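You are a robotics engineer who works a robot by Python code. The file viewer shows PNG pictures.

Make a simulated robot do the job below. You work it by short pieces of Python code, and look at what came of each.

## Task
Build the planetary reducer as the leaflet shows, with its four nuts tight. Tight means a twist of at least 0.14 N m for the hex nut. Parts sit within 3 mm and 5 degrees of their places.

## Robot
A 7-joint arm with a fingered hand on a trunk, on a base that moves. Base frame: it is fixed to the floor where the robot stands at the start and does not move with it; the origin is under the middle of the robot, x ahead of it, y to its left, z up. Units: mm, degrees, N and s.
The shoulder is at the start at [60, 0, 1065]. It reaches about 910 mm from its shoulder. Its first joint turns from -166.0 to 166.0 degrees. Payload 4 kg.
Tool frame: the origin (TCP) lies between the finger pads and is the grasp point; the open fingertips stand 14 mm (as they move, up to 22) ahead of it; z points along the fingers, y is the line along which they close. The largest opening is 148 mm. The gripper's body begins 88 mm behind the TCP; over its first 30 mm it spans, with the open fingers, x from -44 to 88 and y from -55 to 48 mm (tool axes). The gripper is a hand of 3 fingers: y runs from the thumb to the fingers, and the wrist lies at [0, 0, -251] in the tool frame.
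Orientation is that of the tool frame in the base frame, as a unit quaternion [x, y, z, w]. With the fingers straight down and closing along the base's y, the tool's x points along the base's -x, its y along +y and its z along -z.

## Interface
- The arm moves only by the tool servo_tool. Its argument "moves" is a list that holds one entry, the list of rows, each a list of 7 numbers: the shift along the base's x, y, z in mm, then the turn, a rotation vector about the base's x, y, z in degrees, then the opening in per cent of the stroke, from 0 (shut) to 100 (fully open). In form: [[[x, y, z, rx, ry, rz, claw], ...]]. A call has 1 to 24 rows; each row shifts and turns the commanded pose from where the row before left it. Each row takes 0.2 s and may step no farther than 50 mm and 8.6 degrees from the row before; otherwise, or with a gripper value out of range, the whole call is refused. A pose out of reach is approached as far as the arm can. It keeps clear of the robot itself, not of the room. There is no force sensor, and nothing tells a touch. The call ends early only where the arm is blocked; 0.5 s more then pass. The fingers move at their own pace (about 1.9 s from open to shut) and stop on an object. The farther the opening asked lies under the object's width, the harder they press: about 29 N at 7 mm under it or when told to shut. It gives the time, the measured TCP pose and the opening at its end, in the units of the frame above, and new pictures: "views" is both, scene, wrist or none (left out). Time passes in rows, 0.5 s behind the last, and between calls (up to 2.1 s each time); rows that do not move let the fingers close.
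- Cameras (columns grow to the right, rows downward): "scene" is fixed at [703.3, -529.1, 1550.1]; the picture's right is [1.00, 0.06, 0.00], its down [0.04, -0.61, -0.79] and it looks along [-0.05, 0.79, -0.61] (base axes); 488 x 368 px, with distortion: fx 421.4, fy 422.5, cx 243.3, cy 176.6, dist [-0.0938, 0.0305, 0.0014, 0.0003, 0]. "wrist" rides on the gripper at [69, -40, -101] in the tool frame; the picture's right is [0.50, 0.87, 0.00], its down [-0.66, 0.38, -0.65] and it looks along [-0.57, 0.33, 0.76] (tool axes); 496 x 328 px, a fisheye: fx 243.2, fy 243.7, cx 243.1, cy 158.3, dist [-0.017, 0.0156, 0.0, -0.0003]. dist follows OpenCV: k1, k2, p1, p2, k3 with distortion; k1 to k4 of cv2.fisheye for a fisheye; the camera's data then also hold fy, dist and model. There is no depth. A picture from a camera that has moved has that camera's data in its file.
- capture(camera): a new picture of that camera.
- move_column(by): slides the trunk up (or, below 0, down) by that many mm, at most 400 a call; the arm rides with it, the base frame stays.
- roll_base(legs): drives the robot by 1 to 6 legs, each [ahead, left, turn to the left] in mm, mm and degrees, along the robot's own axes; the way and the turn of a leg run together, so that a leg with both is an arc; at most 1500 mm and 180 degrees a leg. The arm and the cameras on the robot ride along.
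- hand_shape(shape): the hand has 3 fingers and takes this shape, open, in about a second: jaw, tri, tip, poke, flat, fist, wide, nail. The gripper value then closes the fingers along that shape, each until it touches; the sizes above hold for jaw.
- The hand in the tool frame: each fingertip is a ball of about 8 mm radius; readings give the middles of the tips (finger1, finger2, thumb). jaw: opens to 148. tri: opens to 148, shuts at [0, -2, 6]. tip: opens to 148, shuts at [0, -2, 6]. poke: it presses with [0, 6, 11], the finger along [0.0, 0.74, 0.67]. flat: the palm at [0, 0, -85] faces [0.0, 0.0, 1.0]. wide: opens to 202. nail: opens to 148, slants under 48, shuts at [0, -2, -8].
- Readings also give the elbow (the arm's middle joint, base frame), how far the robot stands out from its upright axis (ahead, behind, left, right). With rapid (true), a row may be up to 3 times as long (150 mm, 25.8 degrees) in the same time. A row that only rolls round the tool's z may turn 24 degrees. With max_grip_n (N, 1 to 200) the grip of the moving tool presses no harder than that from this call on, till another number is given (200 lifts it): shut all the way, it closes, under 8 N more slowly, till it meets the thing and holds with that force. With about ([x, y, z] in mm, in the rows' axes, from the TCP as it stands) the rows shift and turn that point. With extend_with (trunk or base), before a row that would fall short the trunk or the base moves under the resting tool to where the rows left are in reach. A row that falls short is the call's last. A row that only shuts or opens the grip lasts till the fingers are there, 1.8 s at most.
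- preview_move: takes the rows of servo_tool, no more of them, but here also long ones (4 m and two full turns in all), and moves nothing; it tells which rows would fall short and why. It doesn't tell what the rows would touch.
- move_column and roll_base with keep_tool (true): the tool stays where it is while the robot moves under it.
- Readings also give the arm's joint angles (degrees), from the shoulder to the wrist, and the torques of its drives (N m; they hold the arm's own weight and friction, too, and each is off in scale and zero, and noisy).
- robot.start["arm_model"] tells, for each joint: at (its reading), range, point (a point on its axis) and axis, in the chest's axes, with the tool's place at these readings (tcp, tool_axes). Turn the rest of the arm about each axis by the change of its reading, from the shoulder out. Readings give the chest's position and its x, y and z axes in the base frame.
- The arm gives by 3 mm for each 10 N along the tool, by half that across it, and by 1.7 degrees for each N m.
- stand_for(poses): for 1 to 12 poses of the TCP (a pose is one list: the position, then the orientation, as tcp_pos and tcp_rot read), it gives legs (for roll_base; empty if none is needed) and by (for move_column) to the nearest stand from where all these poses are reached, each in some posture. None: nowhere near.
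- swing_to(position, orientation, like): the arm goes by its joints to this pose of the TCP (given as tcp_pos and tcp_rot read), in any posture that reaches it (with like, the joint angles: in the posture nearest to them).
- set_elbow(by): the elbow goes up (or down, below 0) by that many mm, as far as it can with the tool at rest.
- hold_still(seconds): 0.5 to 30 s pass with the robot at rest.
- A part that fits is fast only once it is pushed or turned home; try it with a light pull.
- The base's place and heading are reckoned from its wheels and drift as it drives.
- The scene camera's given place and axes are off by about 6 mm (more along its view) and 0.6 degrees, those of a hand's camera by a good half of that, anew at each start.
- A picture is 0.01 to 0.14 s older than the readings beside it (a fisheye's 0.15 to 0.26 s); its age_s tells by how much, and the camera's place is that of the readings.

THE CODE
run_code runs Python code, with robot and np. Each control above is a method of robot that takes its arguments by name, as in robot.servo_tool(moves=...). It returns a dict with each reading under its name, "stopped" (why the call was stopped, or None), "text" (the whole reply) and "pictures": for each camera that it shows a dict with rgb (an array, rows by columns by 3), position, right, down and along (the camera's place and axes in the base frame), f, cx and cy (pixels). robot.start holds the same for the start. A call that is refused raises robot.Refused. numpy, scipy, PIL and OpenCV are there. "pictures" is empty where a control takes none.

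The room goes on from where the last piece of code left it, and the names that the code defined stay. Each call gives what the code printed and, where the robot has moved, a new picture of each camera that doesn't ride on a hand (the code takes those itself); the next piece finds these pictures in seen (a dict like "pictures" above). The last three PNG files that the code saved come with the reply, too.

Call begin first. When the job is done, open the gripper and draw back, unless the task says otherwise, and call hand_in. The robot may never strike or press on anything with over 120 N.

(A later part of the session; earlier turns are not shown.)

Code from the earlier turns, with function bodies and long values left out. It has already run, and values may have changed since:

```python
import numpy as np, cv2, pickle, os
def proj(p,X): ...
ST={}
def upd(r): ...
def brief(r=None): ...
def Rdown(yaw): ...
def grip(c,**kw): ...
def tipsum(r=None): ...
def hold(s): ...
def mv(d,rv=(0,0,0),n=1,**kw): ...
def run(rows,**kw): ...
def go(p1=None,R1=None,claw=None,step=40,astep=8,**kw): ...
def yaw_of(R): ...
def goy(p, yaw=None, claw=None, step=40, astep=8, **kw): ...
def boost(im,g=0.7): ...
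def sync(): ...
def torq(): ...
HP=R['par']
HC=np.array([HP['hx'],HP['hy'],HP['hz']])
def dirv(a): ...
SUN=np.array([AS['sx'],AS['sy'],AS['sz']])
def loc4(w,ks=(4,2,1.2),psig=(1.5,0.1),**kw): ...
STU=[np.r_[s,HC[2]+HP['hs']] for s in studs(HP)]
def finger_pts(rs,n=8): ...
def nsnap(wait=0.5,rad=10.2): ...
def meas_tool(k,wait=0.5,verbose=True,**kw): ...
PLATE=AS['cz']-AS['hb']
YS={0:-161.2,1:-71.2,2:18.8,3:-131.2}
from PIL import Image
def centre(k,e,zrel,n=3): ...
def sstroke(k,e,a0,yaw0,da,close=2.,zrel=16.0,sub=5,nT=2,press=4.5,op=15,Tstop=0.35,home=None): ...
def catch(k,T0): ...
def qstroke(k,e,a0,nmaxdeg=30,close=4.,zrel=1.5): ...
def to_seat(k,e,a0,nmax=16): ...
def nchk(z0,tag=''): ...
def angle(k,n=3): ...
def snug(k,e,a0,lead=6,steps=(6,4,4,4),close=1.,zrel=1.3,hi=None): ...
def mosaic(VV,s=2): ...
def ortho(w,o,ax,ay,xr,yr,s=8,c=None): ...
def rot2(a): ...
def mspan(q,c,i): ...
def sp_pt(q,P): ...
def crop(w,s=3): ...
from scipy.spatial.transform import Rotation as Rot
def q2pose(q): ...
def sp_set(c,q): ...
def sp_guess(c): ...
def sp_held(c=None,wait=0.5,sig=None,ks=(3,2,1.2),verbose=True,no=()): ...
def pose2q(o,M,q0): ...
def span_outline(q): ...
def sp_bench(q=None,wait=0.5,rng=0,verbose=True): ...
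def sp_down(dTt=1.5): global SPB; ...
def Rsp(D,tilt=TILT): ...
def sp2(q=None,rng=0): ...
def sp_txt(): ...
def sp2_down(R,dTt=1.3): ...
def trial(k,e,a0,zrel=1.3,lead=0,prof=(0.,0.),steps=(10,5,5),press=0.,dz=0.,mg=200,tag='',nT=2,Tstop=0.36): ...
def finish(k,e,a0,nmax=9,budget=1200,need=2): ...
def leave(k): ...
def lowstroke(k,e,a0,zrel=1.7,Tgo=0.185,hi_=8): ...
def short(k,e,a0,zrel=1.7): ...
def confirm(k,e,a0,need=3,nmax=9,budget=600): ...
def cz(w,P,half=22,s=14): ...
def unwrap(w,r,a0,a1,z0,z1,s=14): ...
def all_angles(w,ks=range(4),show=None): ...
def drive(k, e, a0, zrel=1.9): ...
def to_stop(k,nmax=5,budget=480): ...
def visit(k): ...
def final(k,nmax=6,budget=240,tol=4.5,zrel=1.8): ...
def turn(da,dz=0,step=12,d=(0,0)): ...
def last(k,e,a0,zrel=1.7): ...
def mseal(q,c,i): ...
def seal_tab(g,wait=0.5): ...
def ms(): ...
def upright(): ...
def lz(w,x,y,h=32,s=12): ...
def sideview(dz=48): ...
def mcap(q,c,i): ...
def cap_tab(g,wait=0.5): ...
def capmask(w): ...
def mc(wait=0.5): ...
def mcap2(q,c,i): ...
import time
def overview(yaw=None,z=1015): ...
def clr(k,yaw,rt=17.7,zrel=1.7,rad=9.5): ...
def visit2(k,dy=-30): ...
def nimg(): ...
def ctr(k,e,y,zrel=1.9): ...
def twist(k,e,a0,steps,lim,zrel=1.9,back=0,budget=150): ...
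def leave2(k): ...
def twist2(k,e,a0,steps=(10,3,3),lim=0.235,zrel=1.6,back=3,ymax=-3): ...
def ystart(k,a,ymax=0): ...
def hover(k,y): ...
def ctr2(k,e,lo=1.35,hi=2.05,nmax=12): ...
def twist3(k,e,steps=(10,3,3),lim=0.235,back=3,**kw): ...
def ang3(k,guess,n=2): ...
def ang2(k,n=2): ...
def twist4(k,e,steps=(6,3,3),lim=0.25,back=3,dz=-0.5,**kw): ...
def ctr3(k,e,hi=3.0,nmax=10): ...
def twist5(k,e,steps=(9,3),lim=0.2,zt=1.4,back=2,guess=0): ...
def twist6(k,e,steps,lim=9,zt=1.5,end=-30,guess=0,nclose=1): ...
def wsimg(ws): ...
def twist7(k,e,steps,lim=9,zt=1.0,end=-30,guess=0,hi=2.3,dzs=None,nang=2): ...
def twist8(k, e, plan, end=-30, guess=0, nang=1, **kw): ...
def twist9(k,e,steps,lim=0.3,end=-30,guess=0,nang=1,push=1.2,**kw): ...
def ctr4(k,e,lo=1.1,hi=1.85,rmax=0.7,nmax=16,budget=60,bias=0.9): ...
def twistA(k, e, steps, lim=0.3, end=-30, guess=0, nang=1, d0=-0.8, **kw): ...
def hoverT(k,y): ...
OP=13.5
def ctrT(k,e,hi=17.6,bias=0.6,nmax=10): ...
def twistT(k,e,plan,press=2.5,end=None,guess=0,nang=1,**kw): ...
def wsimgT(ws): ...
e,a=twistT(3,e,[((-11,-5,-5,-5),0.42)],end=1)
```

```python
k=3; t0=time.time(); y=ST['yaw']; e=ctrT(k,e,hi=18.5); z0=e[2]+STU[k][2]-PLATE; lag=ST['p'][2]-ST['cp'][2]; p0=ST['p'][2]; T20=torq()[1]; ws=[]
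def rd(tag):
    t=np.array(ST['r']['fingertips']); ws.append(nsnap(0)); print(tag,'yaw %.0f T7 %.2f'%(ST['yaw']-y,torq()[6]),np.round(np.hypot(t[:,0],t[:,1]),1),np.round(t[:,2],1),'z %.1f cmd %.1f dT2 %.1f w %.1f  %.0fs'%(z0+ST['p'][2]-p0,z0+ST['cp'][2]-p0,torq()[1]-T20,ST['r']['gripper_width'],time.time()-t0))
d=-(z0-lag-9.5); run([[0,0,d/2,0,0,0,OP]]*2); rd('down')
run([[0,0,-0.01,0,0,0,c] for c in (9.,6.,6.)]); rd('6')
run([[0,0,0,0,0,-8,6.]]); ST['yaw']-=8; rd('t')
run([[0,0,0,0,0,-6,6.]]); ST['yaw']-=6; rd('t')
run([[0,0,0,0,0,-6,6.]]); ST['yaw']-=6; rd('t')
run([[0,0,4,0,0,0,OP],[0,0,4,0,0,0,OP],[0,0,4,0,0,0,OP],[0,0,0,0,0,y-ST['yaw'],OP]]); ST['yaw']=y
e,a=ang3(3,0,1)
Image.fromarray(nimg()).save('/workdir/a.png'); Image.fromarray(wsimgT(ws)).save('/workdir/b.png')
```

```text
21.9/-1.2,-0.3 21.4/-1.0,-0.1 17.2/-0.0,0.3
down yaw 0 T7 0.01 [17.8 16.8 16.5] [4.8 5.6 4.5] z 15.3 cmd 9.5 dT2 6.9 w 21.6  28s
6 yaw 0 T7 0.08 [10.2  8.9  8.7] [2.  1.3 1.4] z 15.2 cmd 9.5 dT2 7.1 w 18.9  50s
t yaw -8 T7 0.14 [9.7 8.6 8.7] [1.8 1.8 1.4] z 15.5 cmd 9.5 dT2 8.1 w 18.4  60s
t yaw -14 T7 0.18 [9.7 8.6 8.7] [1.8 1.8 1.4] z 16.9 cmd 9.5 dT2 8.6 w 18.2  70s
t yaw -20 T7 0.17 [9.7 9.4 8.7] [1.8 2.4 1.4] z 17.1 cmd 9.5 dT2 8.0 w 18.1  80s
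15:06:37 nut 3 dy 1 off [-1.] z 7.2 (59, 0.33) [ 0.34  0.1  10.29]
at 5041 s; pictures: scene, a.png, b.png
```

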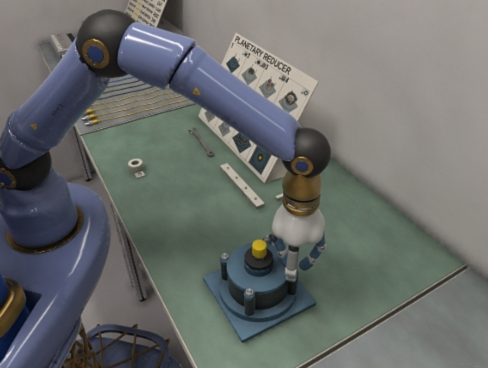

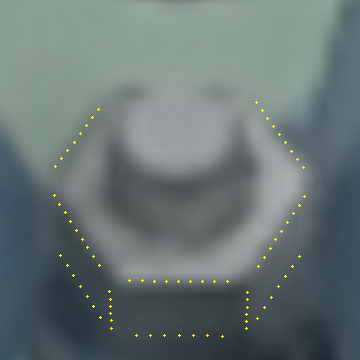

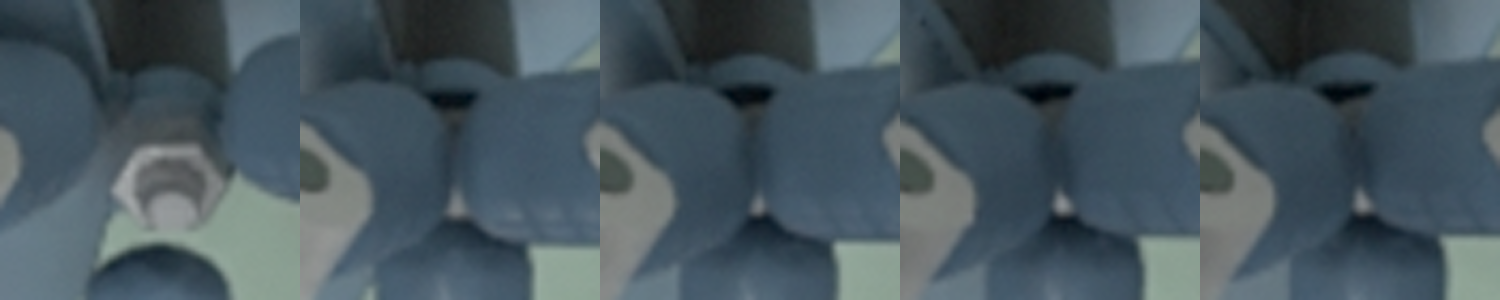

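```python
run([[0,0,14,0,0,0,OP]]*2); go(np.r_[ST['cp'][:2],1045],step=25); sync()
upd(robot.hand_shape(shape='nail')); ST['claw']=100; hold(0.5); grip(13,max_grip_n=200); hold(0.5); print(tipsum())
def inner_dir(k,yaw):
    W=Rdown(yaw).apply(np.array([[0.866,0.5,0],[-0.866,0.5,0],[0,-1,0]])); return W[np.argmax(W@np.r_[(HC-STU[k])[:2],0])]
def lean(k,deg):
    d=inner_dir(k,ST['yaw']); ST['lean']=(d,deg); go(ST['cp'],Rot.from_rotvec(np.cross(d,[0,0,1.])*deg,degrees=True)*Rdown(ST['yaw']),astep=8)
def roll_row(s,c):
    z=ST['cR'].apply([0,0,1.]); return [0,0,0]+[float(x) for x in -z*s]+[float(c)]
def hoverL(k,y,deg=6):
    s=STU[k]; phi=HP['ha']+90*k
    goy(np.r_[s[:2],1018],y,step=45,astep=8.5); sync(); lean(k,deg); d=ST['lean'][0]; tg=d*8.3*np.sin(np.radians(deg))+dirv(y+30)*0.7; ST['tg']=tg
    go(np.r_[(s+dirv(phi)*3)[:2],985],step=17); go(s+tg+[0,0,12],step=14); e=meas_tool(k,verbose=False,skip=(k,))
    f=e-tg; mv([-0.8*f[0],-0.8*f[1],0.85*(-2.5-e[2])],n=2); return meas_tool(k,wait=0,verbose=False,skip=(k,))
def ctrL(k,e,zt=0.0,nmax=12,budget=50):
    H=STU[k][2]-PLATE; log=[]; t0=time.time()
    for j in range(nmax):
        z=e[2]+H; f=(e-ST['tg'])[:2]; r=np.hypot(*f); log.append('%.1f/%.1f'%(z,r)); s=1 if time.time()-t0<budget else 1.6
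        if zt-0.8*s<=z<=zt+0.45*s and r<0.8*s: break
        dz=(0.0 if z>zt-0.3 else 0.4) if z<=zt+0.45 else -min(2.5,max(0.4,0.52*(z-zt)))
        g=0.5 if r>0.4 else 0
        t1=time.time(); mv([-g*f[0],-g*f[1],dz]); log[-1]+='(%.0fs)'%(time.time()-t1); e=meas_tool(k,wait=0,verbose=False,skip=(k,))
    print('   ',' '.join(log)); return e
def twistL(k,e,plan,zt=0.0,guess=0,close=0.,nang=1,d0=-0.5):
    t0=time.time(); e=ctrL(k,e,zt); z0=e[2]+STU[k][2]-PLATE; lag=ST['p'][2]-ST['cp'][2]; t1=time.time()-t0; c0=ST['r']['clock']
    pre=[[0,0,d0/2,0,0,0,close]]*2; out=[]; p0=ST['p'][2]; T20=torq()[1]; ws=[]; bad=False; tot=0
    for steps,lim in plan:
        for s in steps:
            r=run(pre+[roll_row(s,close)],max_grip_n=200); pre=[]; tot+=s; ws.append(nsnap(0))
            t=np.array(ST['r']['fingertips']); out.append((tot,float(torq()[6]),np.round(np.hypot(t[:,0],t[:,1]),1).tolist(),'tz %.1f'%t[:,2].mean(),'z %.1f'%(z0+ST['p'][2]-p0),round(float(torq()[1]-T20),1)))
            bad=bool(r['stopped']) or np.mean(out[-1][2])<9.7
            if -np.sign(s)*out[-1][1]>lim or bad: break
        if bad: break
    n=int(np.ceil(abs(tot)/22+1e-3)); run([[0,0,2.5,0,0,0,13.],[0,0,5.5,0,0,0,13.]]+[roll_row(-tot/n if tot else 1e-3,13.)]*n)
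    print('start dy %.0f z %.1f lag %.1f'%(ST['yaw']-YS[k],z0,lag),np.round((e-ST['tg'])[:2],1),'%.0f/%.0fs'%(t1,time.time()-t0),'sim %.1f'%(ST['r']['clock']-c0)); [print('     ',o) for o in out]
    ST['ws']=ws; ST['out']=out; return ang3(k,guess,nang)
e=hoverL(3,YS[3]+0); print(e,ST['tg'],ST['lean'],roll_row(-10,0))
e,a=twistL(3,e,[((-12,-6,-5),0.45)],zt=-0.2)
Image.fromarray(nimg()).save('/workdir/a.png'); Image.fromarray(wsimg(ST['ws'][:6])).save('/workdir/b.png')
```

```text
w 19.2 r [17.3 17.5 18.2] z [-8.2 -8.4 -8.1]
[ 0.28 -0.82  1.15] [-0.79 -0.12  0.  ] (array([-0.75,  0.66,  0.  ]), 6) [0, 0, 0, -0.7864877416654159, 0.6885179703680598, -9.945218953682733, 0.0]
    12.7/1.3(1s) 11.0/0.7(0s) 8.9/0.5(1s) 5.5/0.8(1s) 1.1/0.7(0s) 1.0/0.7(1s) 0.7/0.6(5s) -0.7/0.4
start dy 0 z -0.7 lag 0.2 [-0.2  0.4] 33/128s sim 6.4
      (-12, 0.02, [12.3, 11.3, 7.7], 'tz -9.9', 'z -1.5', 1.1)
      (-18, 0.06, [10.9, 10.5, 7.7], 'tz -9.8', 'z 0.3', -0.1)
      (-23, 0.05, [10.9, 11.5, 8.3], 'tz -9.9', 'z -0.4', 1.6)
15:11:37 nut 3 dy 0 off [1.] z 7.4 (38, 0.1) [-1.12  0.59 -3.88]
at 5063 s; pictures: scene, a.png, b.png
```

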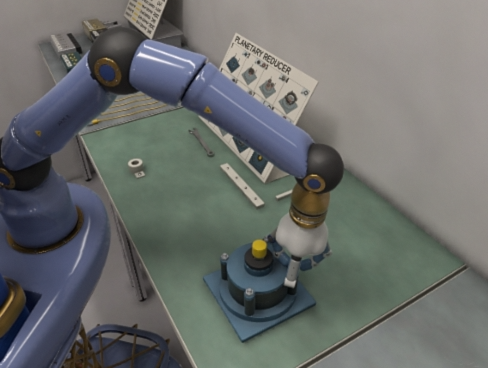

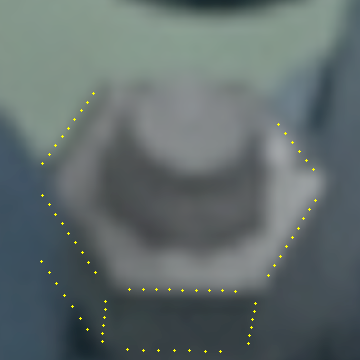

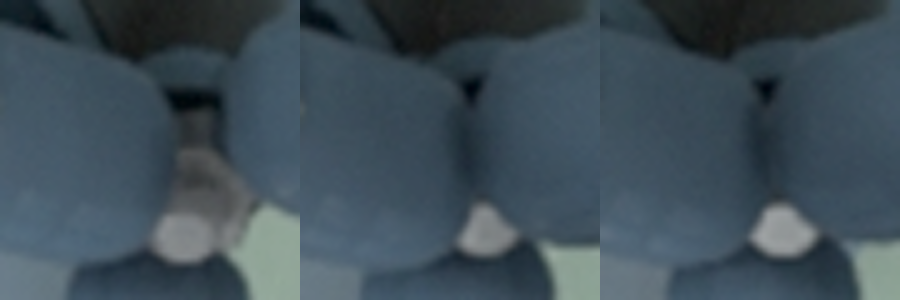

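```python
mv([0,0,4]); go(ST['cp'],Rdown(ST['yaw']),astep=8); e=meas_tool(3,wait=0,verbose=False,skip=(3,))
def twistS(k,e,plan,end=None,guess=0,nang=1,nclose=4,dz=-0.4,**kw):
    t0=time.time(); y=ST['yaw']; e=ctr4(k,e,**kw); z0=e[2]+STU[k][2]-PLATE; lag=ST['p'][2]-ST['cp'][2]; t1=time.time()-t0; c0=ST['r']['clock']
    pre=[[0,0,0,0,0,0,0.]]*nclose; ST['claw']=0.; out=[]; p0=ST['p'][2]; T20=torq()[1]; ws=[]; bad=False; Z=0
    for steps,lim in plan:
        Ts=[]
        for s in steps:
            n=int(max(1,np.ceil(abs(s)/8))); d=dz if Z>-1.1 else 0; r=run(pre+[[0,0,d/n,0,0,s/n,0.]]*n,max_grip_n=200); pre=[]; ST['yaw']+=s; Z+=d; ws.append(nsnap(0))
            t=np.array(ST['r']['fingertips']); out.append((float(round(ST['yaw']-y,1)),float(torq()[6]),np.round(np.hypot(t[:,0],t[:,1]),1).tolist(),'tz %.1f'%t[:,2].mean(),'z %.1f'%(z0+ST['p'][2]-p0),round(float(torq()[1]-T20),1)))
            bad=bool(r['stopped']) or np.mean(out[-1][2])<9.7; Ts.append(-np.sign(s)*out[-1][1])
            if Ts[-1]>lim or bad or (max(Ts)>0.2 and Ts[-1]<max(Ts)-0.05): break
        if bad: break
    end=y-YS[k] if end is None else end; b=YS[k]+end-ST['yaw']; n=int(np.ceil(abs(b)/20+1e-3))
    run([[0,0,2-Z,0,0,0,13.],[0,0,5,0,0,0,13.]]+[[0,0,0,0,0,b/n,13.]]*n); ST['claw']=13.; ST['yaw']+=b
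    print('start dy %.0f z %.1f lag %.1f'%(y-YS[k],z0,lag),np.round(e[:2],1),'%.0f/%.0fs'%(t1,time.time()-t0),'sim %.1f'%(ST['r']['clock']-c0)); [print('     ',o) for o in out]
    ST['ws']=ws; ST['out']=out; return ang3(k,guess,nang)
e,a=twistS(3,e,[((-6,-3,-3,-3),0.34)],lo=1.0,hi=1.55,bias=0.6)
Image.fromarray(nimg()).save('/workdir/a.png'); Image.fromarray(wsimg(ST['ws'][:6])).save('/workdir/b.png')
```

```text
12.9/-2.0,-2.5(1s) 11.5/-0.9,-1.6(0s) 9.2/-0.2,-0.5(1s) 5.5/0.8,1.2(0s) 4.6/0.4,1.3(1s) 1.4/-0.1,0.5
start dy 0 z 1.4 lag 0.7 [ 0.4 -0.6] 22/61s sim 4.6
      (-6.0, 0.13, [10.3, 8.8, 10.4], 'tz -9.3', 'z 4.1', 3.4)
      (-9.0, 0.12, [10.3, 8.8, 12.2], 'tz -9.2', 'z 4.1', 5.3)
      (-12.0, 0.13, [9.1, 8.8, 12.2], 'tz -9.3', 'z 4.1', 4.5)
      (-15.0, 0.04, [9.1, 9.1, 12.2], 'tz -9.4', 'z 4.1', 6.2)
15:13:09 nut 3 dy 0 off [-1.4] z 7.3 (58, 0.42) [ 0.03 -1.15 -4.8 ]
at 5072 s; pictures: scene, a.png, b.png
```

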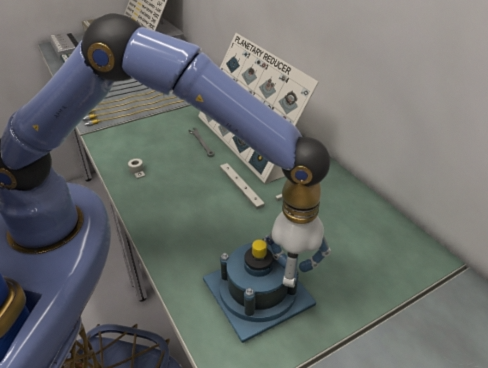

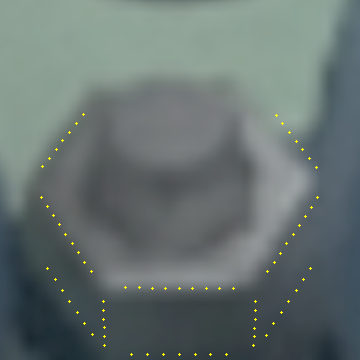

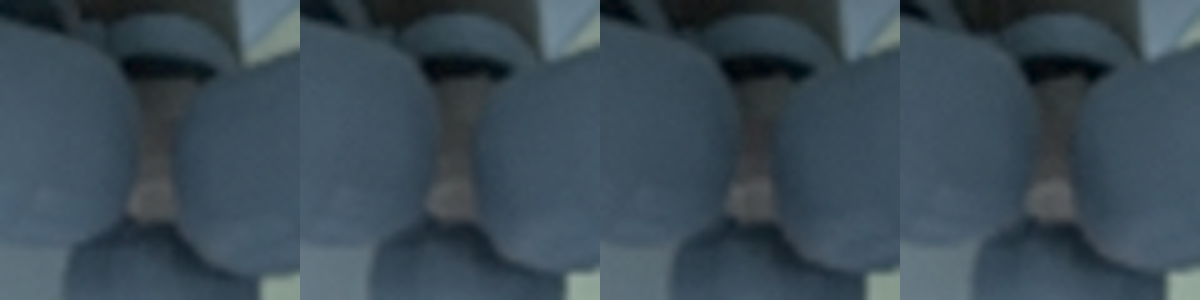

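```python
def twistP(k,e,steps,push=4.5,end=None,guess=0,nang=1,lim=0.4,**kw):
    t0=time.time(); y=ST['yaw']; e=ctr4(k,e,**kw); z0=e[2]+STU[k][2]-PLATE; lag=ST['p'][2]-ST['cp'][2]; t1=time.time()-t0; c0=ST['r']['clock']
    pre=[[0,0,0,0,0,0,0.]]*2+[[0,0,-push/2,0,0,0,0.]]*2; ST['claw']=0.; out=[]; p0=ST['p'][2]; T20=torq()[1]; ws=[]; Z=push
    for s in steps:
        n=int(max(1,np.ceil(abs(s)/8))); r=run(pre+[[0,0,0,0,0,s/n,0.]]*n,max_grip_n=200); pre=[]; ST['yaw']+=s; ws.append(nsnap(0))
        t=np.array(ST['r']['fingertips']); out.append((float(round(ST['yaw']-y,1)),float(torq()[6]),np.round(np.hypot(t[:,0],t[:,1]),1).tolist(),'tz',np.round(t[:,2],1).tolist(),'z %.1f'%(z0+ST['p'][2]-p0),round(float(torq()[1]-T20),1)))
        if r['stopped']: Z=0; ST['yaw']=y+((yaw_of(ST['R'])-y+180)%360-180); ST['cR']=Rdown(ST['yaw']); break
        if out[-1][1]>lim: break
    end=y-YS[k] if end is None else end; b=YS[k]+end-ST['yaw']; n=int(np.ceil(abs(b)/20+1e-3))
    run([[0,0,Z+0.01,0,0,0,0.],[0,0,2,0,0,0,13.],[0,0,5,0,0,0,13.]]+[[0,0,0,0,0,b/n,13.]]*n); ST['claw']=13.; ST['yaw']+=b
    print('start dy %.0f z %.1f lag %.1f'%(y-YS[k],z0,lag),np.round(e[:2],1),'%.0f/%.0fs'%(t1,time.time()-t0),'sim %.1f'%(ST['r']['clock']-c0)); [print('     ',o) for o in out]
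    ST['ws']=ws; ST['out']=out; return ang3(k,guess,nang)
e,a=twistP(3,e,(-7,-5,-5,-5),lo=1.2,hi=1.9,bias=0.6)
Image.fromarray(nimg()).save('/workdir/a.png'); Image.fromarray(wsimg(ST['ws'][:6])).save('/workdir/b.png')
```

```text
6.7/0.5,0.3(1s) 5.7/-0.0,-0.6(1s) 3.9/1.0,0.0(0s) 3.0/0.6,0.1(1s) 2.0/0.8,0.3(1s) 1.3/-0.4,1.0(3s) 1.1/-1.0,-0.0(0s) 1.9/-0.9,0.1(0s) 1.9/-1.0,0.1(1s) 1.7/-0.0,-0.5
start dy 0 z 1.7 lag -0.4 [-0.6 -0.5] 36/83s sim 5.1
      (-7.0, 0.22, [13.0, 9.7, 10.1], 'tz', [-7.7, -9.9, -7.8], 'z 5.4', 8.3)
      (-12.0, 0.15, [13.2, 9.7, 10.6], 'tz', [-7.1, -9.9, -8.0], 'z 5.3', 7.6)
      (-17.0, 0.11, [13.6, 10.2, 9.8], 'tz', [-6.7, -10.0, -8.1], 'z 5.2', 7.8)
      (-22.0, 0.02, [13.0, 8.9, 9.8], 'tz', [-7.6, -12.1, -8.1], 'z 5.0', 8.0)
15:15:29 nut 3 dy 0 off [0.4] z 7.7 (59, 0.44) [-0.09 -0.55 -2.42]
at 5082 s; pictures: scene, a.png, b.png
```

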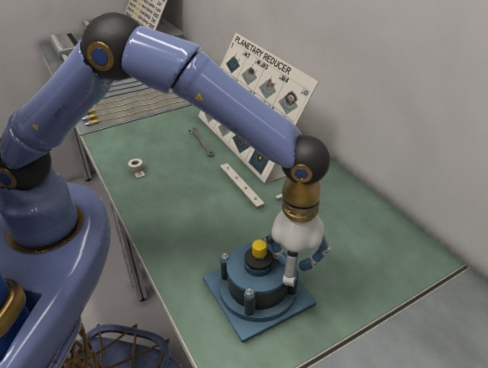

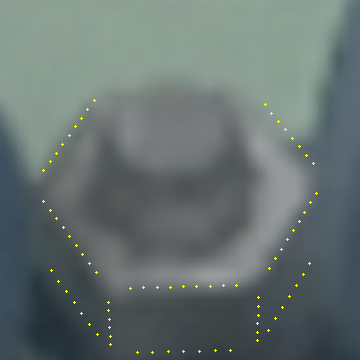

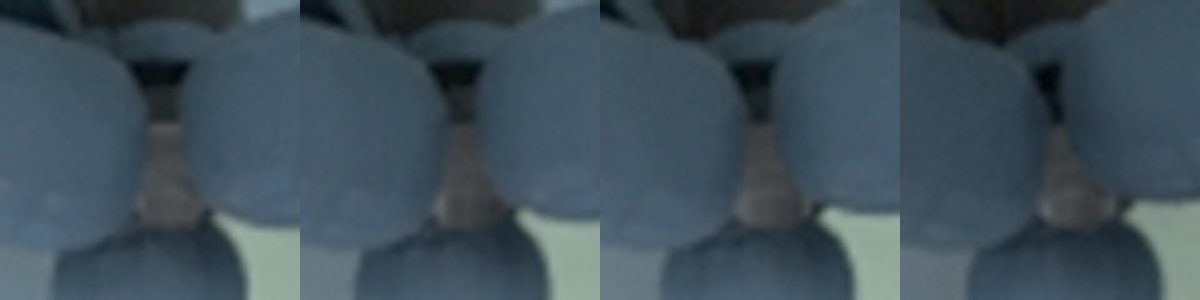

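```python
def twistP(k,e,steps,push=4.5,end=None,guess=0,nang=1,lim=0.6,**kw):
    t0=time.time(); y=ST['yaw']; e=ctr4(k,e,**kw); z0=e[2]+STU[k][2]-PLATE; lag=ST['p'][2]-ST['cp'][2]; t1=time.time()-t0; c0=ST['r']['clock']
    m=int(np.ceil(push/2.5)); pre=[[0,0,0,0,0,0,0.]]*2+[[0,0,-push/m,0,0,0,0.]]*m; ST['claw']=0.; out=[]; p0=ST['p'][2]; T20=torq()[1]; ws=[]; Z=push
    for s in steps:
        n=int(max(1,np.ceil(abs(s)/8))); r=run(pre+[[0,0,0,0,0,s/n,0.]]*n,max_grip_n=200); pre=[]; ST['yaw']+=s; ws.append(nsnap(0))
        t=np.array(ST['r']['fingertips']); out.append((float(round(ST['yaw']-y,1)),float(torq()[6]),np.round(np.hypot(t[:,0],t[:,1]),1).tolist(),'tz',np.round(t[:,2],1).tolist(),'z %.1f'%(z0+ST['p'][2]-p0),round(float(torq()[1]-T20),1)))
        if r['stopped']: Z=0; ST['yaw']=y+((yaw_of(ST['R'])-y+180)%360-180); ST['cR']=Rdown(ST['yaw']); break
        if out[-1][1]>lim: break
    end=y-YS[k] if end is None else end; b=YS[k]+end-ST['yaw']; n=int(np.ceil(abs(b)/20+1e-3))
    run([[0,0,Z/2+0.01,0,0,0,0.]]*2+[[0,0,2,0,0,0,13.],[0,0,5,0,0,0,13.]]+[[0,0,0,0,0,b/n,13.]]*n); ST['claw']=13.; ST['yaw']+=b
    print('start dy %.0f z %.1f lag %.1f'%(y-YS[k],z0,lag),np.round(e[:2],1),'%.0f/%.0fs'%(t1,time.time()-t0),'sim %.1f'%(ST['r']['clock']-c0)); [print('     ',o) for o in out]
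    ST['ws']=ws; ST['out']=out; return ang3(k,guess,nang)
e,a=twistP(3,e,(-7,7,6,-6,-7),push=8,lo=1.2,hi=2.1,bias=0.6,rmax=0.8)
Image.fromarray(nimg()).save('/workdir/a.png'); Image.fromarray(wsimg(ST['ws'][:6])).save('/workdir/b.png')
```

```text
9.1/-0.0,0.0(1s) 7.9/-0.1,0.2(1s) 6.6/0.1,-0.1(1s) 4.8/0.2,-0.6(5s) 1.1/1.4,0.1(102s) 0.6/0.0,-0.6(66s) 0.6/-0.8,-0.9(84s) 0.5/-0.3,-0.2(69s) 0.5/0.4,0.6(1s) 1.3/-0.7,0.8
start dy 0 z 1.3 lag -0.1 [ 0.8 -0. ] 367/448s sim 6.2
      (-7.0, 0.08, [9.4, 10.3, 9.0], 'tz', [-10.1, -11.2, -10.6], 'z 3.7', 12.9)
      (0.0, 0.01, [8.7, 10.9, 9.0], 'tz', [-10.3, -11.0, -10.6], 'z 3.6', 10.9)
      (6.0, -0.09, [8.7, 10.0, 9.0], 'tz', [-10.3, -11.2, -10.6], 'z 2.4', 11.7)
      (0.0, 0.03, [8.7, 10.0, 9.0], 'tz', [-10.3, -11.2, -10.6], 'z 2.4', 11.0)
      (-7.0, 0.11, [9.9, 10.1, 9.0], 'tz', [-10.4, -10.6, -10.6], 'z 4.2', 11.1)
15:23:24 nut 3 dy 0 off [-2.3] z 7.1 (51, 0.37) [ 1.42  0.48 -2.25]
at 5100 s; pictures: scene, a.png, b.png
```

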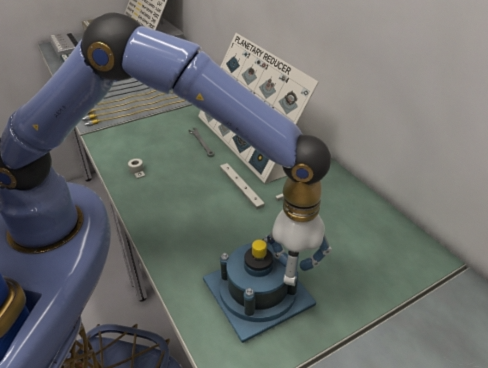

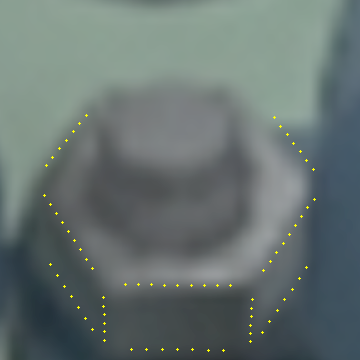

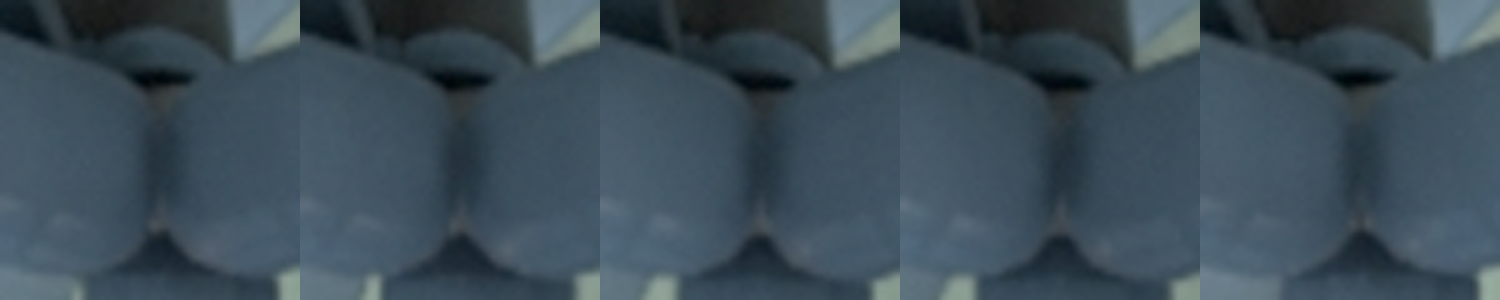

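```python
t0=time.time(); leave2(3); brief()
w,im=overview(-86); Image.fromarray(im).save('/workdir/a.png'); print(time.time()-t0)
```

```text
t 5102.0 p [765.0, -11.2, 1019.0] q [0.915, 0.404, 0.001, 0.002] w 18.2 J [87.3, 35.8, -6.7, 77.0, 4.1, 67.3, 30.5] stop None
15:23 off the stop: {0: (4.6, (65, 0.24)), 1: (5.4, (70, 0.23)), 2: (7.1, (69, 0.18)), 3: (3.9, (70, 0.27))}
20.955588817596436
at 5111 s; pictures: scene, a.png
```

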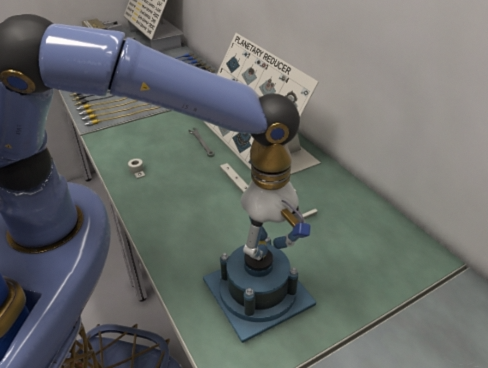

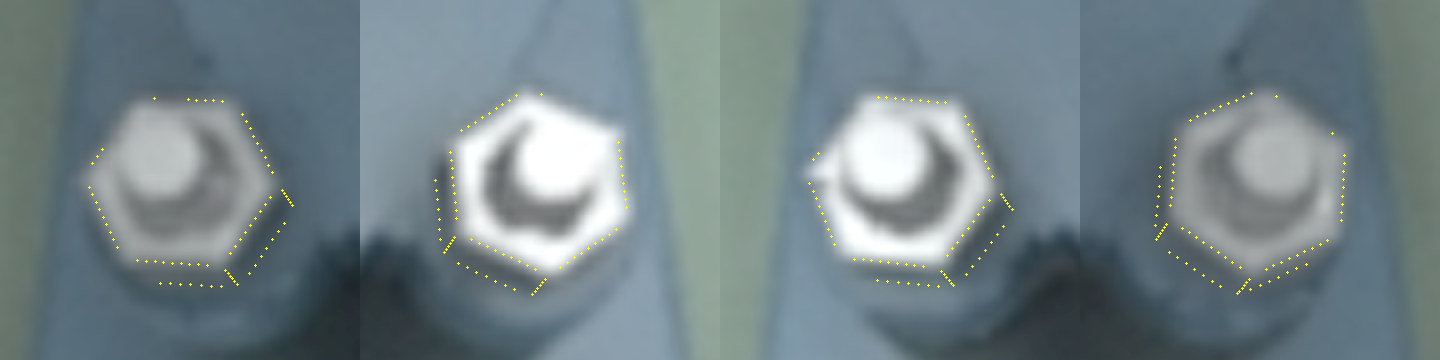

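```python
import calendar
def now(): return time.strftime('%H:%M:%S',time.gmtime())
def ctr5(k,e,hi=2.5,bias=0.5,nmax=9):
    H=STU[k][2]-PLATE; log=[]; u=dirv(ST['yaw']+30)[:2]; slow=False
    for j in range(nmax):
        z=e[2]+H; f=e[:2]-bias*u; r=np.hypot(*f); log.append('%.1f/%.1f'%(z,r))
        if slow or z<1.9 or (z<=hi and r<0.9): break
        dz=0 if z<=hi else -min(2.2,max(0.4,0.42*(z-2.2))); g=0.5 if r>0.45 else 0
        t1=time.time(); mv([-g*f[0],-g*f[1],dz]); dt=time.time()-t1; slow=dt>12; log[-1]+='(%.0fs)'%dt; e=meas_tool(k,wait=0,verbose=False,skip=(k,))
    print('   ',' '.join(log)); return e,f
def strokeF(k,e,steps,lim=0.21,zt=1.4,nclose=3,push=1.5,end=-30):
    t0=time.time(); y=ST['yaw']; e,f=ctr5(k,e); z0=e[2]+STU[k][2]-PLATE; t1=time.time()-t0; d=min(zt-z0,-0.01)
    pre=[[-0.4*f[0],-0.4*f[1],d,0,0,0,13.],[0,0,-0.01,0,0,0,13.]]+[[0,0,0,0,0,0,0.]]*nclose+[[0,0,-push,0,0,0,0.]]; ST['claw']=0.; out=[]; p0=ST['p'][2]; T20=torq()[1]
    for s in steps:
        n=int(max(1,np.ceil(abs(s)/12))); r=run(pre+[[0,0,0,0,0,s/n,0.]]*n,max_grip_n=200); pre=[]; ST['yaw']+=s
        t=np.array(ST['r']['fingertips']); out.append((float(round(ST['yaw']-y,1)),float(torq()[6]),round(float(np.hypot(t[:,0],t[:,1]).mean()),1),'z %.1f'%(z0+ST['p'][2]-p0),round(float(torq()[1]-T20),1)))
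        if r['stopped']: ST['yaw']=y+((yaw_of(ST['R'])-y+180)%360-180); ST['cR']=Rdown(ST['yaw']); break
        if out[-1][1]>lim or out[-1][2]<9.7 or time.time()-t0>130: break
    b=YS[k]+end-ST['yaw']; n=int(np.ceil(abs(b)/20+1e-3))
    run([[0,0,push+3,0,0,0,13.],[0,0,5,0,0,0,13.]]+[[0,0,0,0,0,b/n,13.]]*n); ST['claw']=13.; ST['yaw']+=b
    print(now(),'nut',k,'dy %.0f z %.1f'%(y-YS[k],z0),np.round(f,1),out,'%.0f/%.0fs'%(t1,time.time()-t0)); ST['out']=out
    return ang3(k,1,1)
ims=[]
for k,dy in ((2,-50),(1,-49)):
    if now()>'15:29:00': break
    e=hover(k,YS[k]+dy); e,a=strokeF(k,e,(-11,-3,-2.5)); ims.append(nimg()); leave2(k)
Image.fromarray(np.hstack(ims)).save('/workdir/a.png'); print(now())
```

```text
10.5/1.6(1s) 6.9/0.7(1s) 5.3/0.6(1s) 3.3/0.5(0s) 2.2/0.6
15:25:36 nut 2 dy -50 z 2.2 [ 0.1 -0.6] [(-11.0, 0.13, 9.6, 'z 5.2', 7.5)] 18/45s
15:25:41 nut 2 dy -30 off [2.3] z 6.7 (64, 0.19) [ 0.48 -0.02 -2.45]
    6.2/1.4(0s) 5.5/1.3(1s) 4.2/0.2(0s) 3.0/1.4(1s) 2.7/1.2(1s) 2.4/0.9
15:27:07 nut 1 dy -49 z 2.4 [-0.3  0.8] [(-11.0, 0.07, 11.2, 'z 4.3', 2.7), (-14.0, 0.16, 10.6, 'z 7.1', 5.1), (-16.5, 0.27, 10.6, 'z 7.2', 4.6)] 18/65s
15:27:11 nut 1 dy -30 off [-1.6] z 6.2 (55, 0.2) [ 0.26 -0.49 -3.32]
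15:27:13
at 5141 s; pictures: scene, a.png
```

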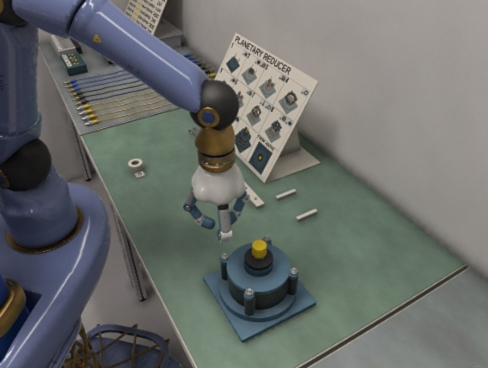

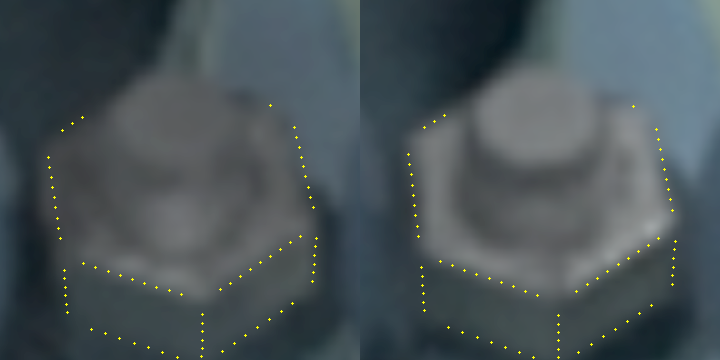

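```python
ims=[]
e=hover(0,YS[0]-46); e,a=strokeF(0,e,(-11,-3,-2.5)); ims.append(nimg()); leave2(0)
if now()<'15:32:00':
    e=hover(3,YS[3]-56); e,a=strokeF(3,e,(-7,-3,-2),push=2.5,end=-56); ims.append(nimg())
Image.fromarray(np.hstack(ims)).save('/workdir/a.png'); print(now())
```

```text
7.3/0.9(1s) 6.3/1.4(1s) 3.8/0.4(1s) 3.0/0.3(1s) 1.8/0.8
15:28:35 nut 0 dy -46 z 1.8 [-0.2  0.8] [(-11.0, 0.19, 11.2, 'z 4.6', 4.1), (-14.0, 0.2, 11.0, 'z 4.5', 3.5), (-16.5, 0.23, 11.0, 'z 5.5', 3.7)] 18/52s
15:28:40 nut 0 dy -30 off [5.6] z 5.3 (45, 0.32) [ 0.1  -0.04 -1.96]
    8.9/3.0(1s) 4.8/1.1(1s) 4.3/2.0(1s) 2.9/0.8(1s) 2.2/0.8
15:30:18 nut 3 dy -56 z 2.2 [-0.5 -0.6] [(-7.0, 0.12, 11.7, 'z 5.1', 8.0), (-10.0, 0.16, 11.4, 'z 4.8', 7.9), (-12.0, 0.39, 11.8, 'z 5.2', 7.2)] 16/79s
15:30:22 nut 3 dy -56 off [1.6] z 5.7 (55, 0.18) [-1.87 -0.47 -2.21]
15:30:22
at 5168 s; pictures: scene, a.png
```

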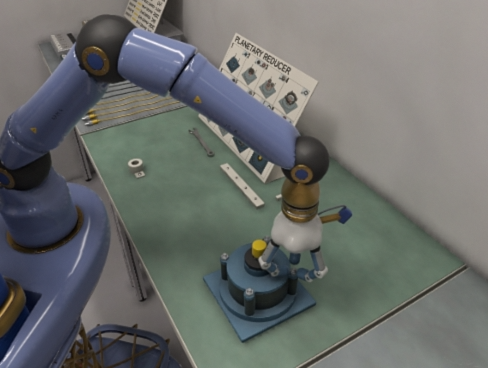

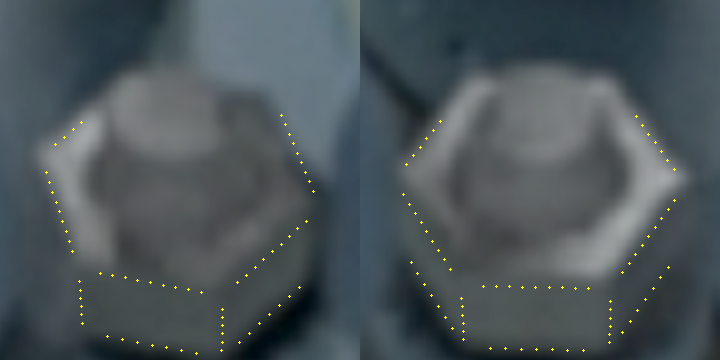

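```python
t0=time.time(); leave2(3); brief()
w,im=overview(-86); Image.fromarray(im).save('/workdir/a.png'); Image.fromarray(w['rgb']).resize((992,656),Image.BICUBIC).save('/workdir/b.png'); print(now())
```

```text
t 5170.0 p [764.5, -7.2, 1017.1] q [0.998, -0.071, -0.001, -0.001] w 19.2 J [91.7, 35.7, 0.6, 77.4, -0.3, 66.9, 89.6] stop None
15:30 off the stop: {0: (1.1, (58, 0.21)), 1: (-2.2, (77, 0.33)), 2: (7.9, (71, 0.29)), 3: (0.8, (73, 0.21))}
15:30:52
at 5180 s; pictures: scene, a.png, b.png
```

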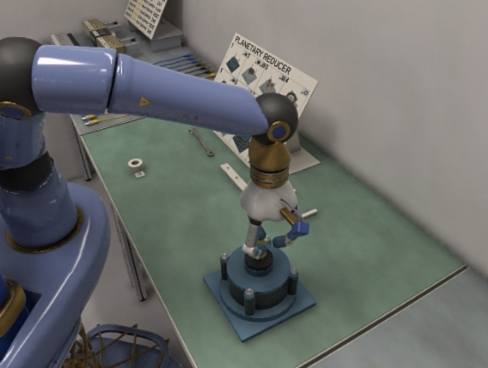

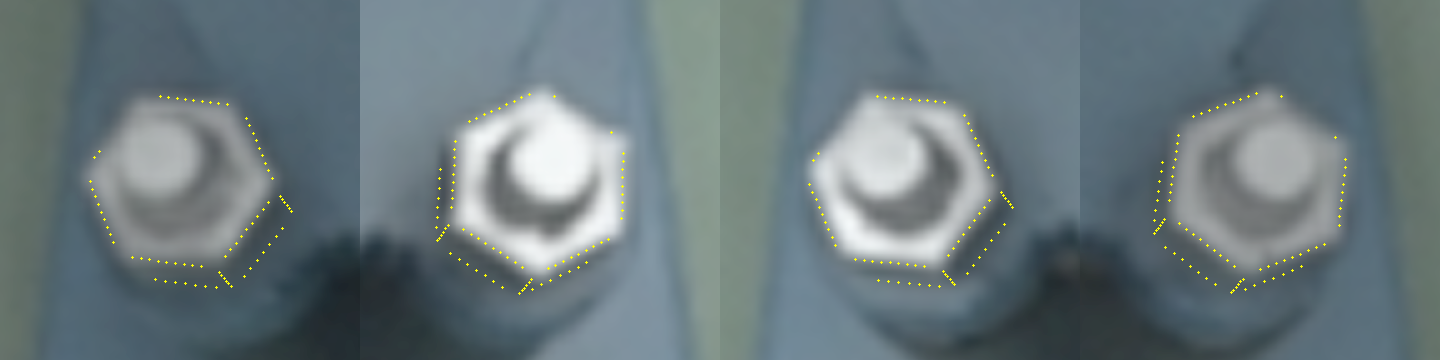

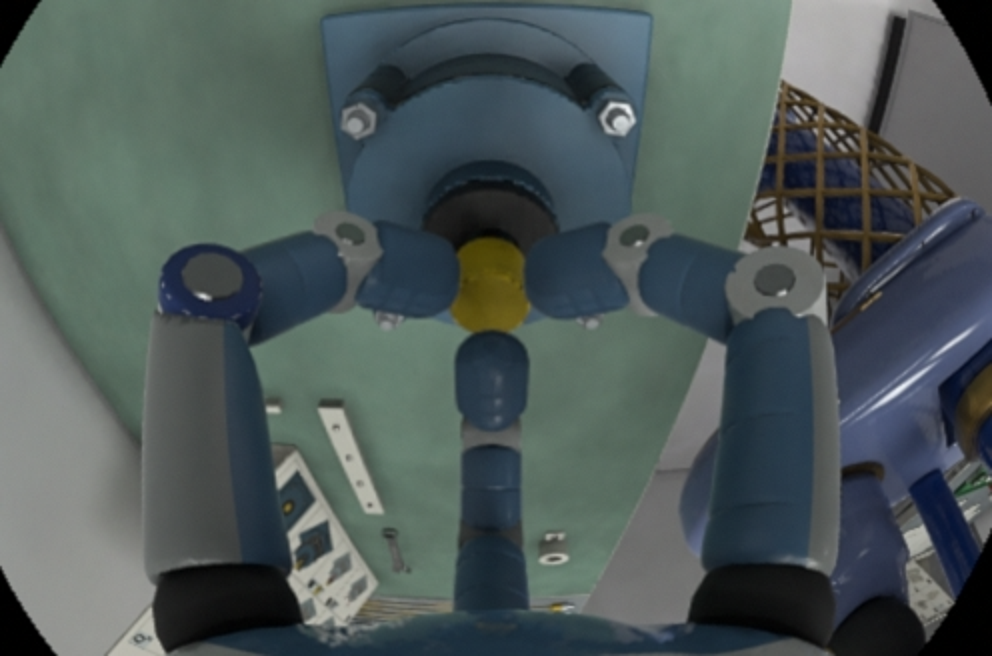

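```python
e=hover(2,YS[2]-48); e,a=strokeF(2,e,(-11,-3,-2.5),zt=1.1,push=2.5); ims=[nimg()]; leave2(2)
w,im=overview(-86); Image.fromarray(im).save('/workdir/a.png'); print(now())
```

```text
9.2/0.9(1s) 7.9/1.3(1s) 4.3/0.4(0s) 3.2/0.4(0s) 2.9/0.5(1s) 2.6/0.6(1s) 2.5/0.2
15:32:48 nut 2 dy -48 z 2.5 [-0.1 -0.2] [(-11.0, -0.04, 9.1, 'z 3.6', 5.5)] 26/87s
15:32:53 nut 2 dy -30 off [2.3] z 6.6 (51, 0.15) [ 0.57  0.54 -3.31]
15:33 off the stop: {0: (6.8, (64, 0.16)), 1: (-2.0, (75, 0.27)), 2: (2.7, (72, 0.18)), 3: (2.8, (73, 0.23))}
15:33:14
at 5204 s; pictures: scene, a.png
```

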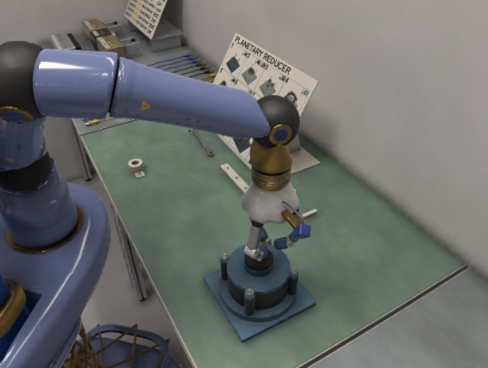

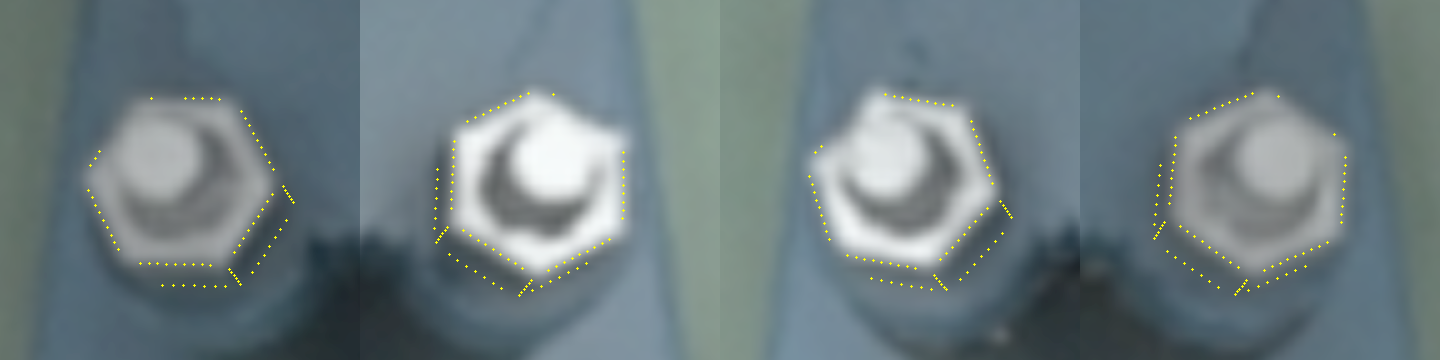

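```python
def ctr5(k,e,hi=1.9,bias=0.6,nmax=9):
    H=STU[k][2]-PLATE; log=[]; u=dirv(ST['yaw']+30)[:2]; slow=False
    for j in range(nmax):
        z=e[2]+H; f=e[:2]-bias*u; r=np.hypot(*f); log.append('%.1f/%.1f'%(z,r))
        if slow or z<1.6 or (z<=hi and r<1.0): break
        dz=0 if z<=hi else -min(2.2,max(0.45,0.45*(z-1.7))); g=0.5 if r>0.45 else 0
        t1=time.time(); mv([-g*f[0],-g*f[1],dz]); dt=time.time()-t1; slow=dt>12; log[-1]+='(%.0fs)'%dt; e=meas_tool(k,wait=0,verbose=False,skip=(k,))
    print('   ',' '.join(log)); return e,f
e=hover(2,YS[2]-51); e,a=strokeF(2,e,(-7,-3,-3),zt=1.4,push=1.5,nclose=2); ims=[nimg()]; leave2(2)
Image.fromarray(ims[0]).save('/workdir/a.png'); print(now())
```

```text
off by [ 1.83  0.19 -3.7 ]
    11.0/0.9(1s) 7.8/0.7(1s) 6.0/0.7(1s) 3.0/0.5(1s) 2.5/0.4(1s) 1.3/0.4
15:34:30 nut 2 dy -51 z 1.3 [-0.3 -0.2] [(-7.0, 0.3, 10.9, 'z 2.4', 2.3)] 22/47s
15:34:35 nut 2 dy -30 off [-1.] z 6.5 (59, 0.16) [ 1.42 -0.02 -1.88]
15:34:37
at 5219 s; pictures: scene, a.png
```

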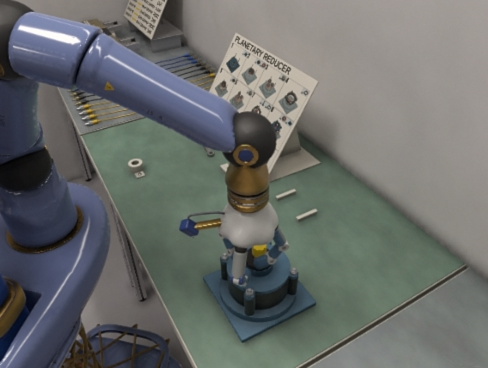

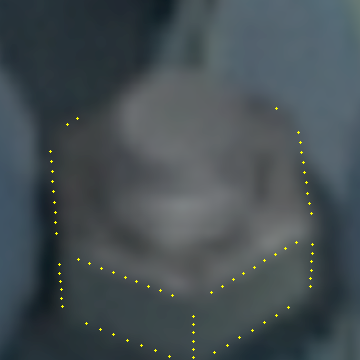

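```python
brief()
e=hover(0,YS[0]-46); e,a=strokeF(0,e,(-11,-3,-2.5),zt=1.4,push=1.5,nclose=2,lim=0.2); leave2(0)
w,im=overview(-86); Image.fromarray(im).save('/workdir/a.png'); print(now())
```

```text
t 5219.4 p [678.0, -67.8, 1014.9] q [0.107, 0.994, -0.001, 0.001] w 19.1 J [130.2, 29.1, 40.1, 97.1, -21.0, 61.3, -78.8] stop None
    8.5/0.8(1s) 4.8/0.6(1s) 4.9/0.3(1s) 2.4/0.3(0s) 1.7/0.3
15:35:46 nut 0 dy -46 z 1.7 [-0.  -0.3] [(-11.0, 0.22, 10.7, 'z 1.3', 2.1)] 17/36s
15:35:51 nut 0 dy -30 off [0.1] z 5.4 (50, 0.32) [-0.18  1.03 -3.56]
15:36 off the stop: {0: (-3.9, (62, 0.2)), 1: (0.1, (69, 0.19)), 2: (4.3, (72, 0.29)), 3: (3.8, (72, 0.35))}
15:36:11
at 5246 s; pictures: scene, a.png
```

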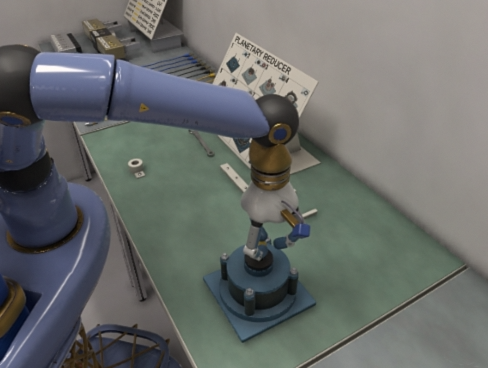

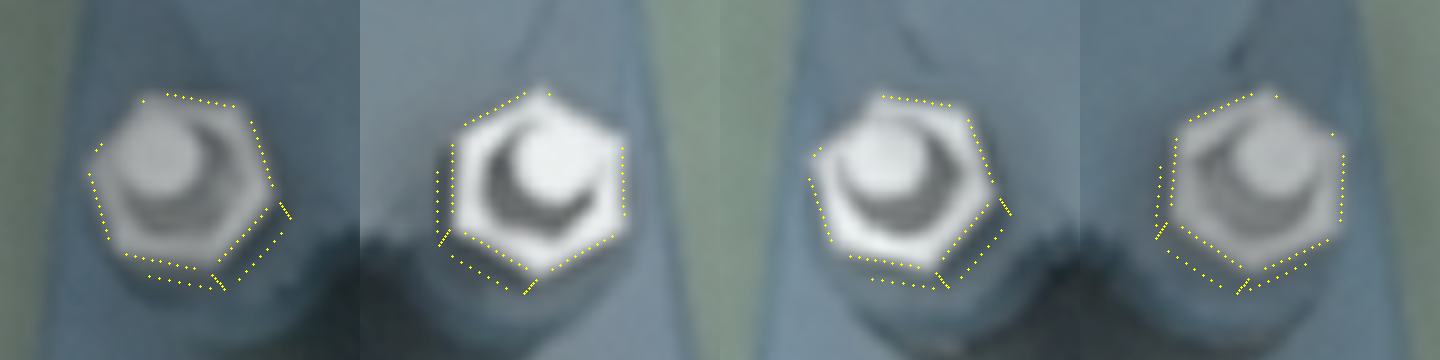

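```python
go(np.r_[ST['cp'][:2],1055],step=20); sync(); grip(70); 
goy(np.r_[(HC+dirv(ST['yaw']+30)*-10)[:2],1055],ST['yaw'],step=30); w=nsnap(0.8); c=loc4(w,top=0); print(c['nfit'])
img=cv2.resize(w['rgb'],None,fx=5,fy=5,interpolation=cv2.INTER_CUBIC); img=boost(img).copy()
th=np.linspace(0,2*np.pi,48)
for r,z,col in ((12.85,SUN[2]+4,(255,0,0)),(12.85,SUN[2]-17.6,(255,0,0)),(27.0,960.0,(0,255,0)),(27.4,950.6,(0,255,255))):
    P=np.c_[HC[0]+r*np.cos(th),HC[1]+r*np.sin(th),np.full(48,z)]
    for u in proj(c,P): cv2.circle(img,(int((u[0]+0.5)*5),int((u[1]+0.5)*5)),1,col,-1)
u=proj(c,np.array([[HC[0],HC[1],965.]]))[0]; x,y=int(u[0]*5),int(u[1]*5)
Image.fromarray(img[max(0,y-400):y+400,max(0,x-500):x+500]).save('/workdir/a.png'); brief(); print(now())
```

```text
(243, 0.28)
t 5249.9 p [696.7, -3.3, 1056.6] q [0.723, -0.691, 0.0, -0.001] w 100.9 J [136.4, 37.0, 65.6, 92.4, -34.7, 73.4, -165.1] stop None
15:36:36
at 5250 s; pictures: scene, a.png
```

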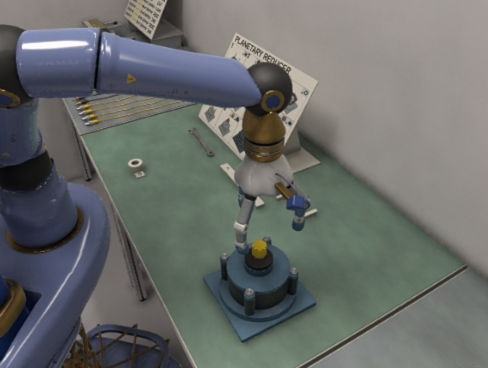

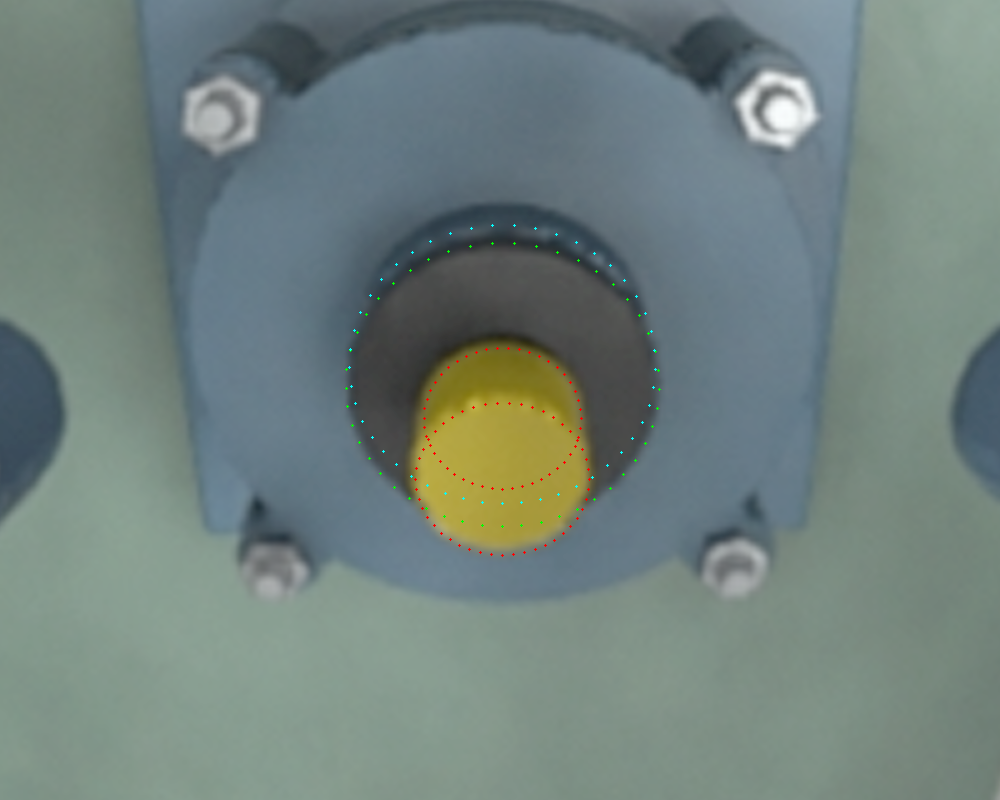

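```python
go(ST['cp']+[0,0,60],claw=100,step=30); go(ST['cp']+[-110,-20,20],step=35); hold(1.0); brief(); print(now())
```

```text
off by [22.46  2.18 -3.3 ]
t 5253.1 p [611.6, -20.2, 1131.6] q [0.722, -0.692, -0.001, -0.001] w 148.0 J [164.2, 23.9, 86.3, 101.3, -24.4, 78.2, -173.1] stop None
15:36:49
at 5253 s; pictures: scene
```

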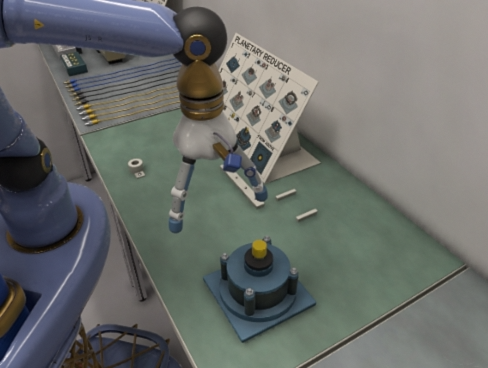

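Request:
hand_in()

```text
Handed in.
```

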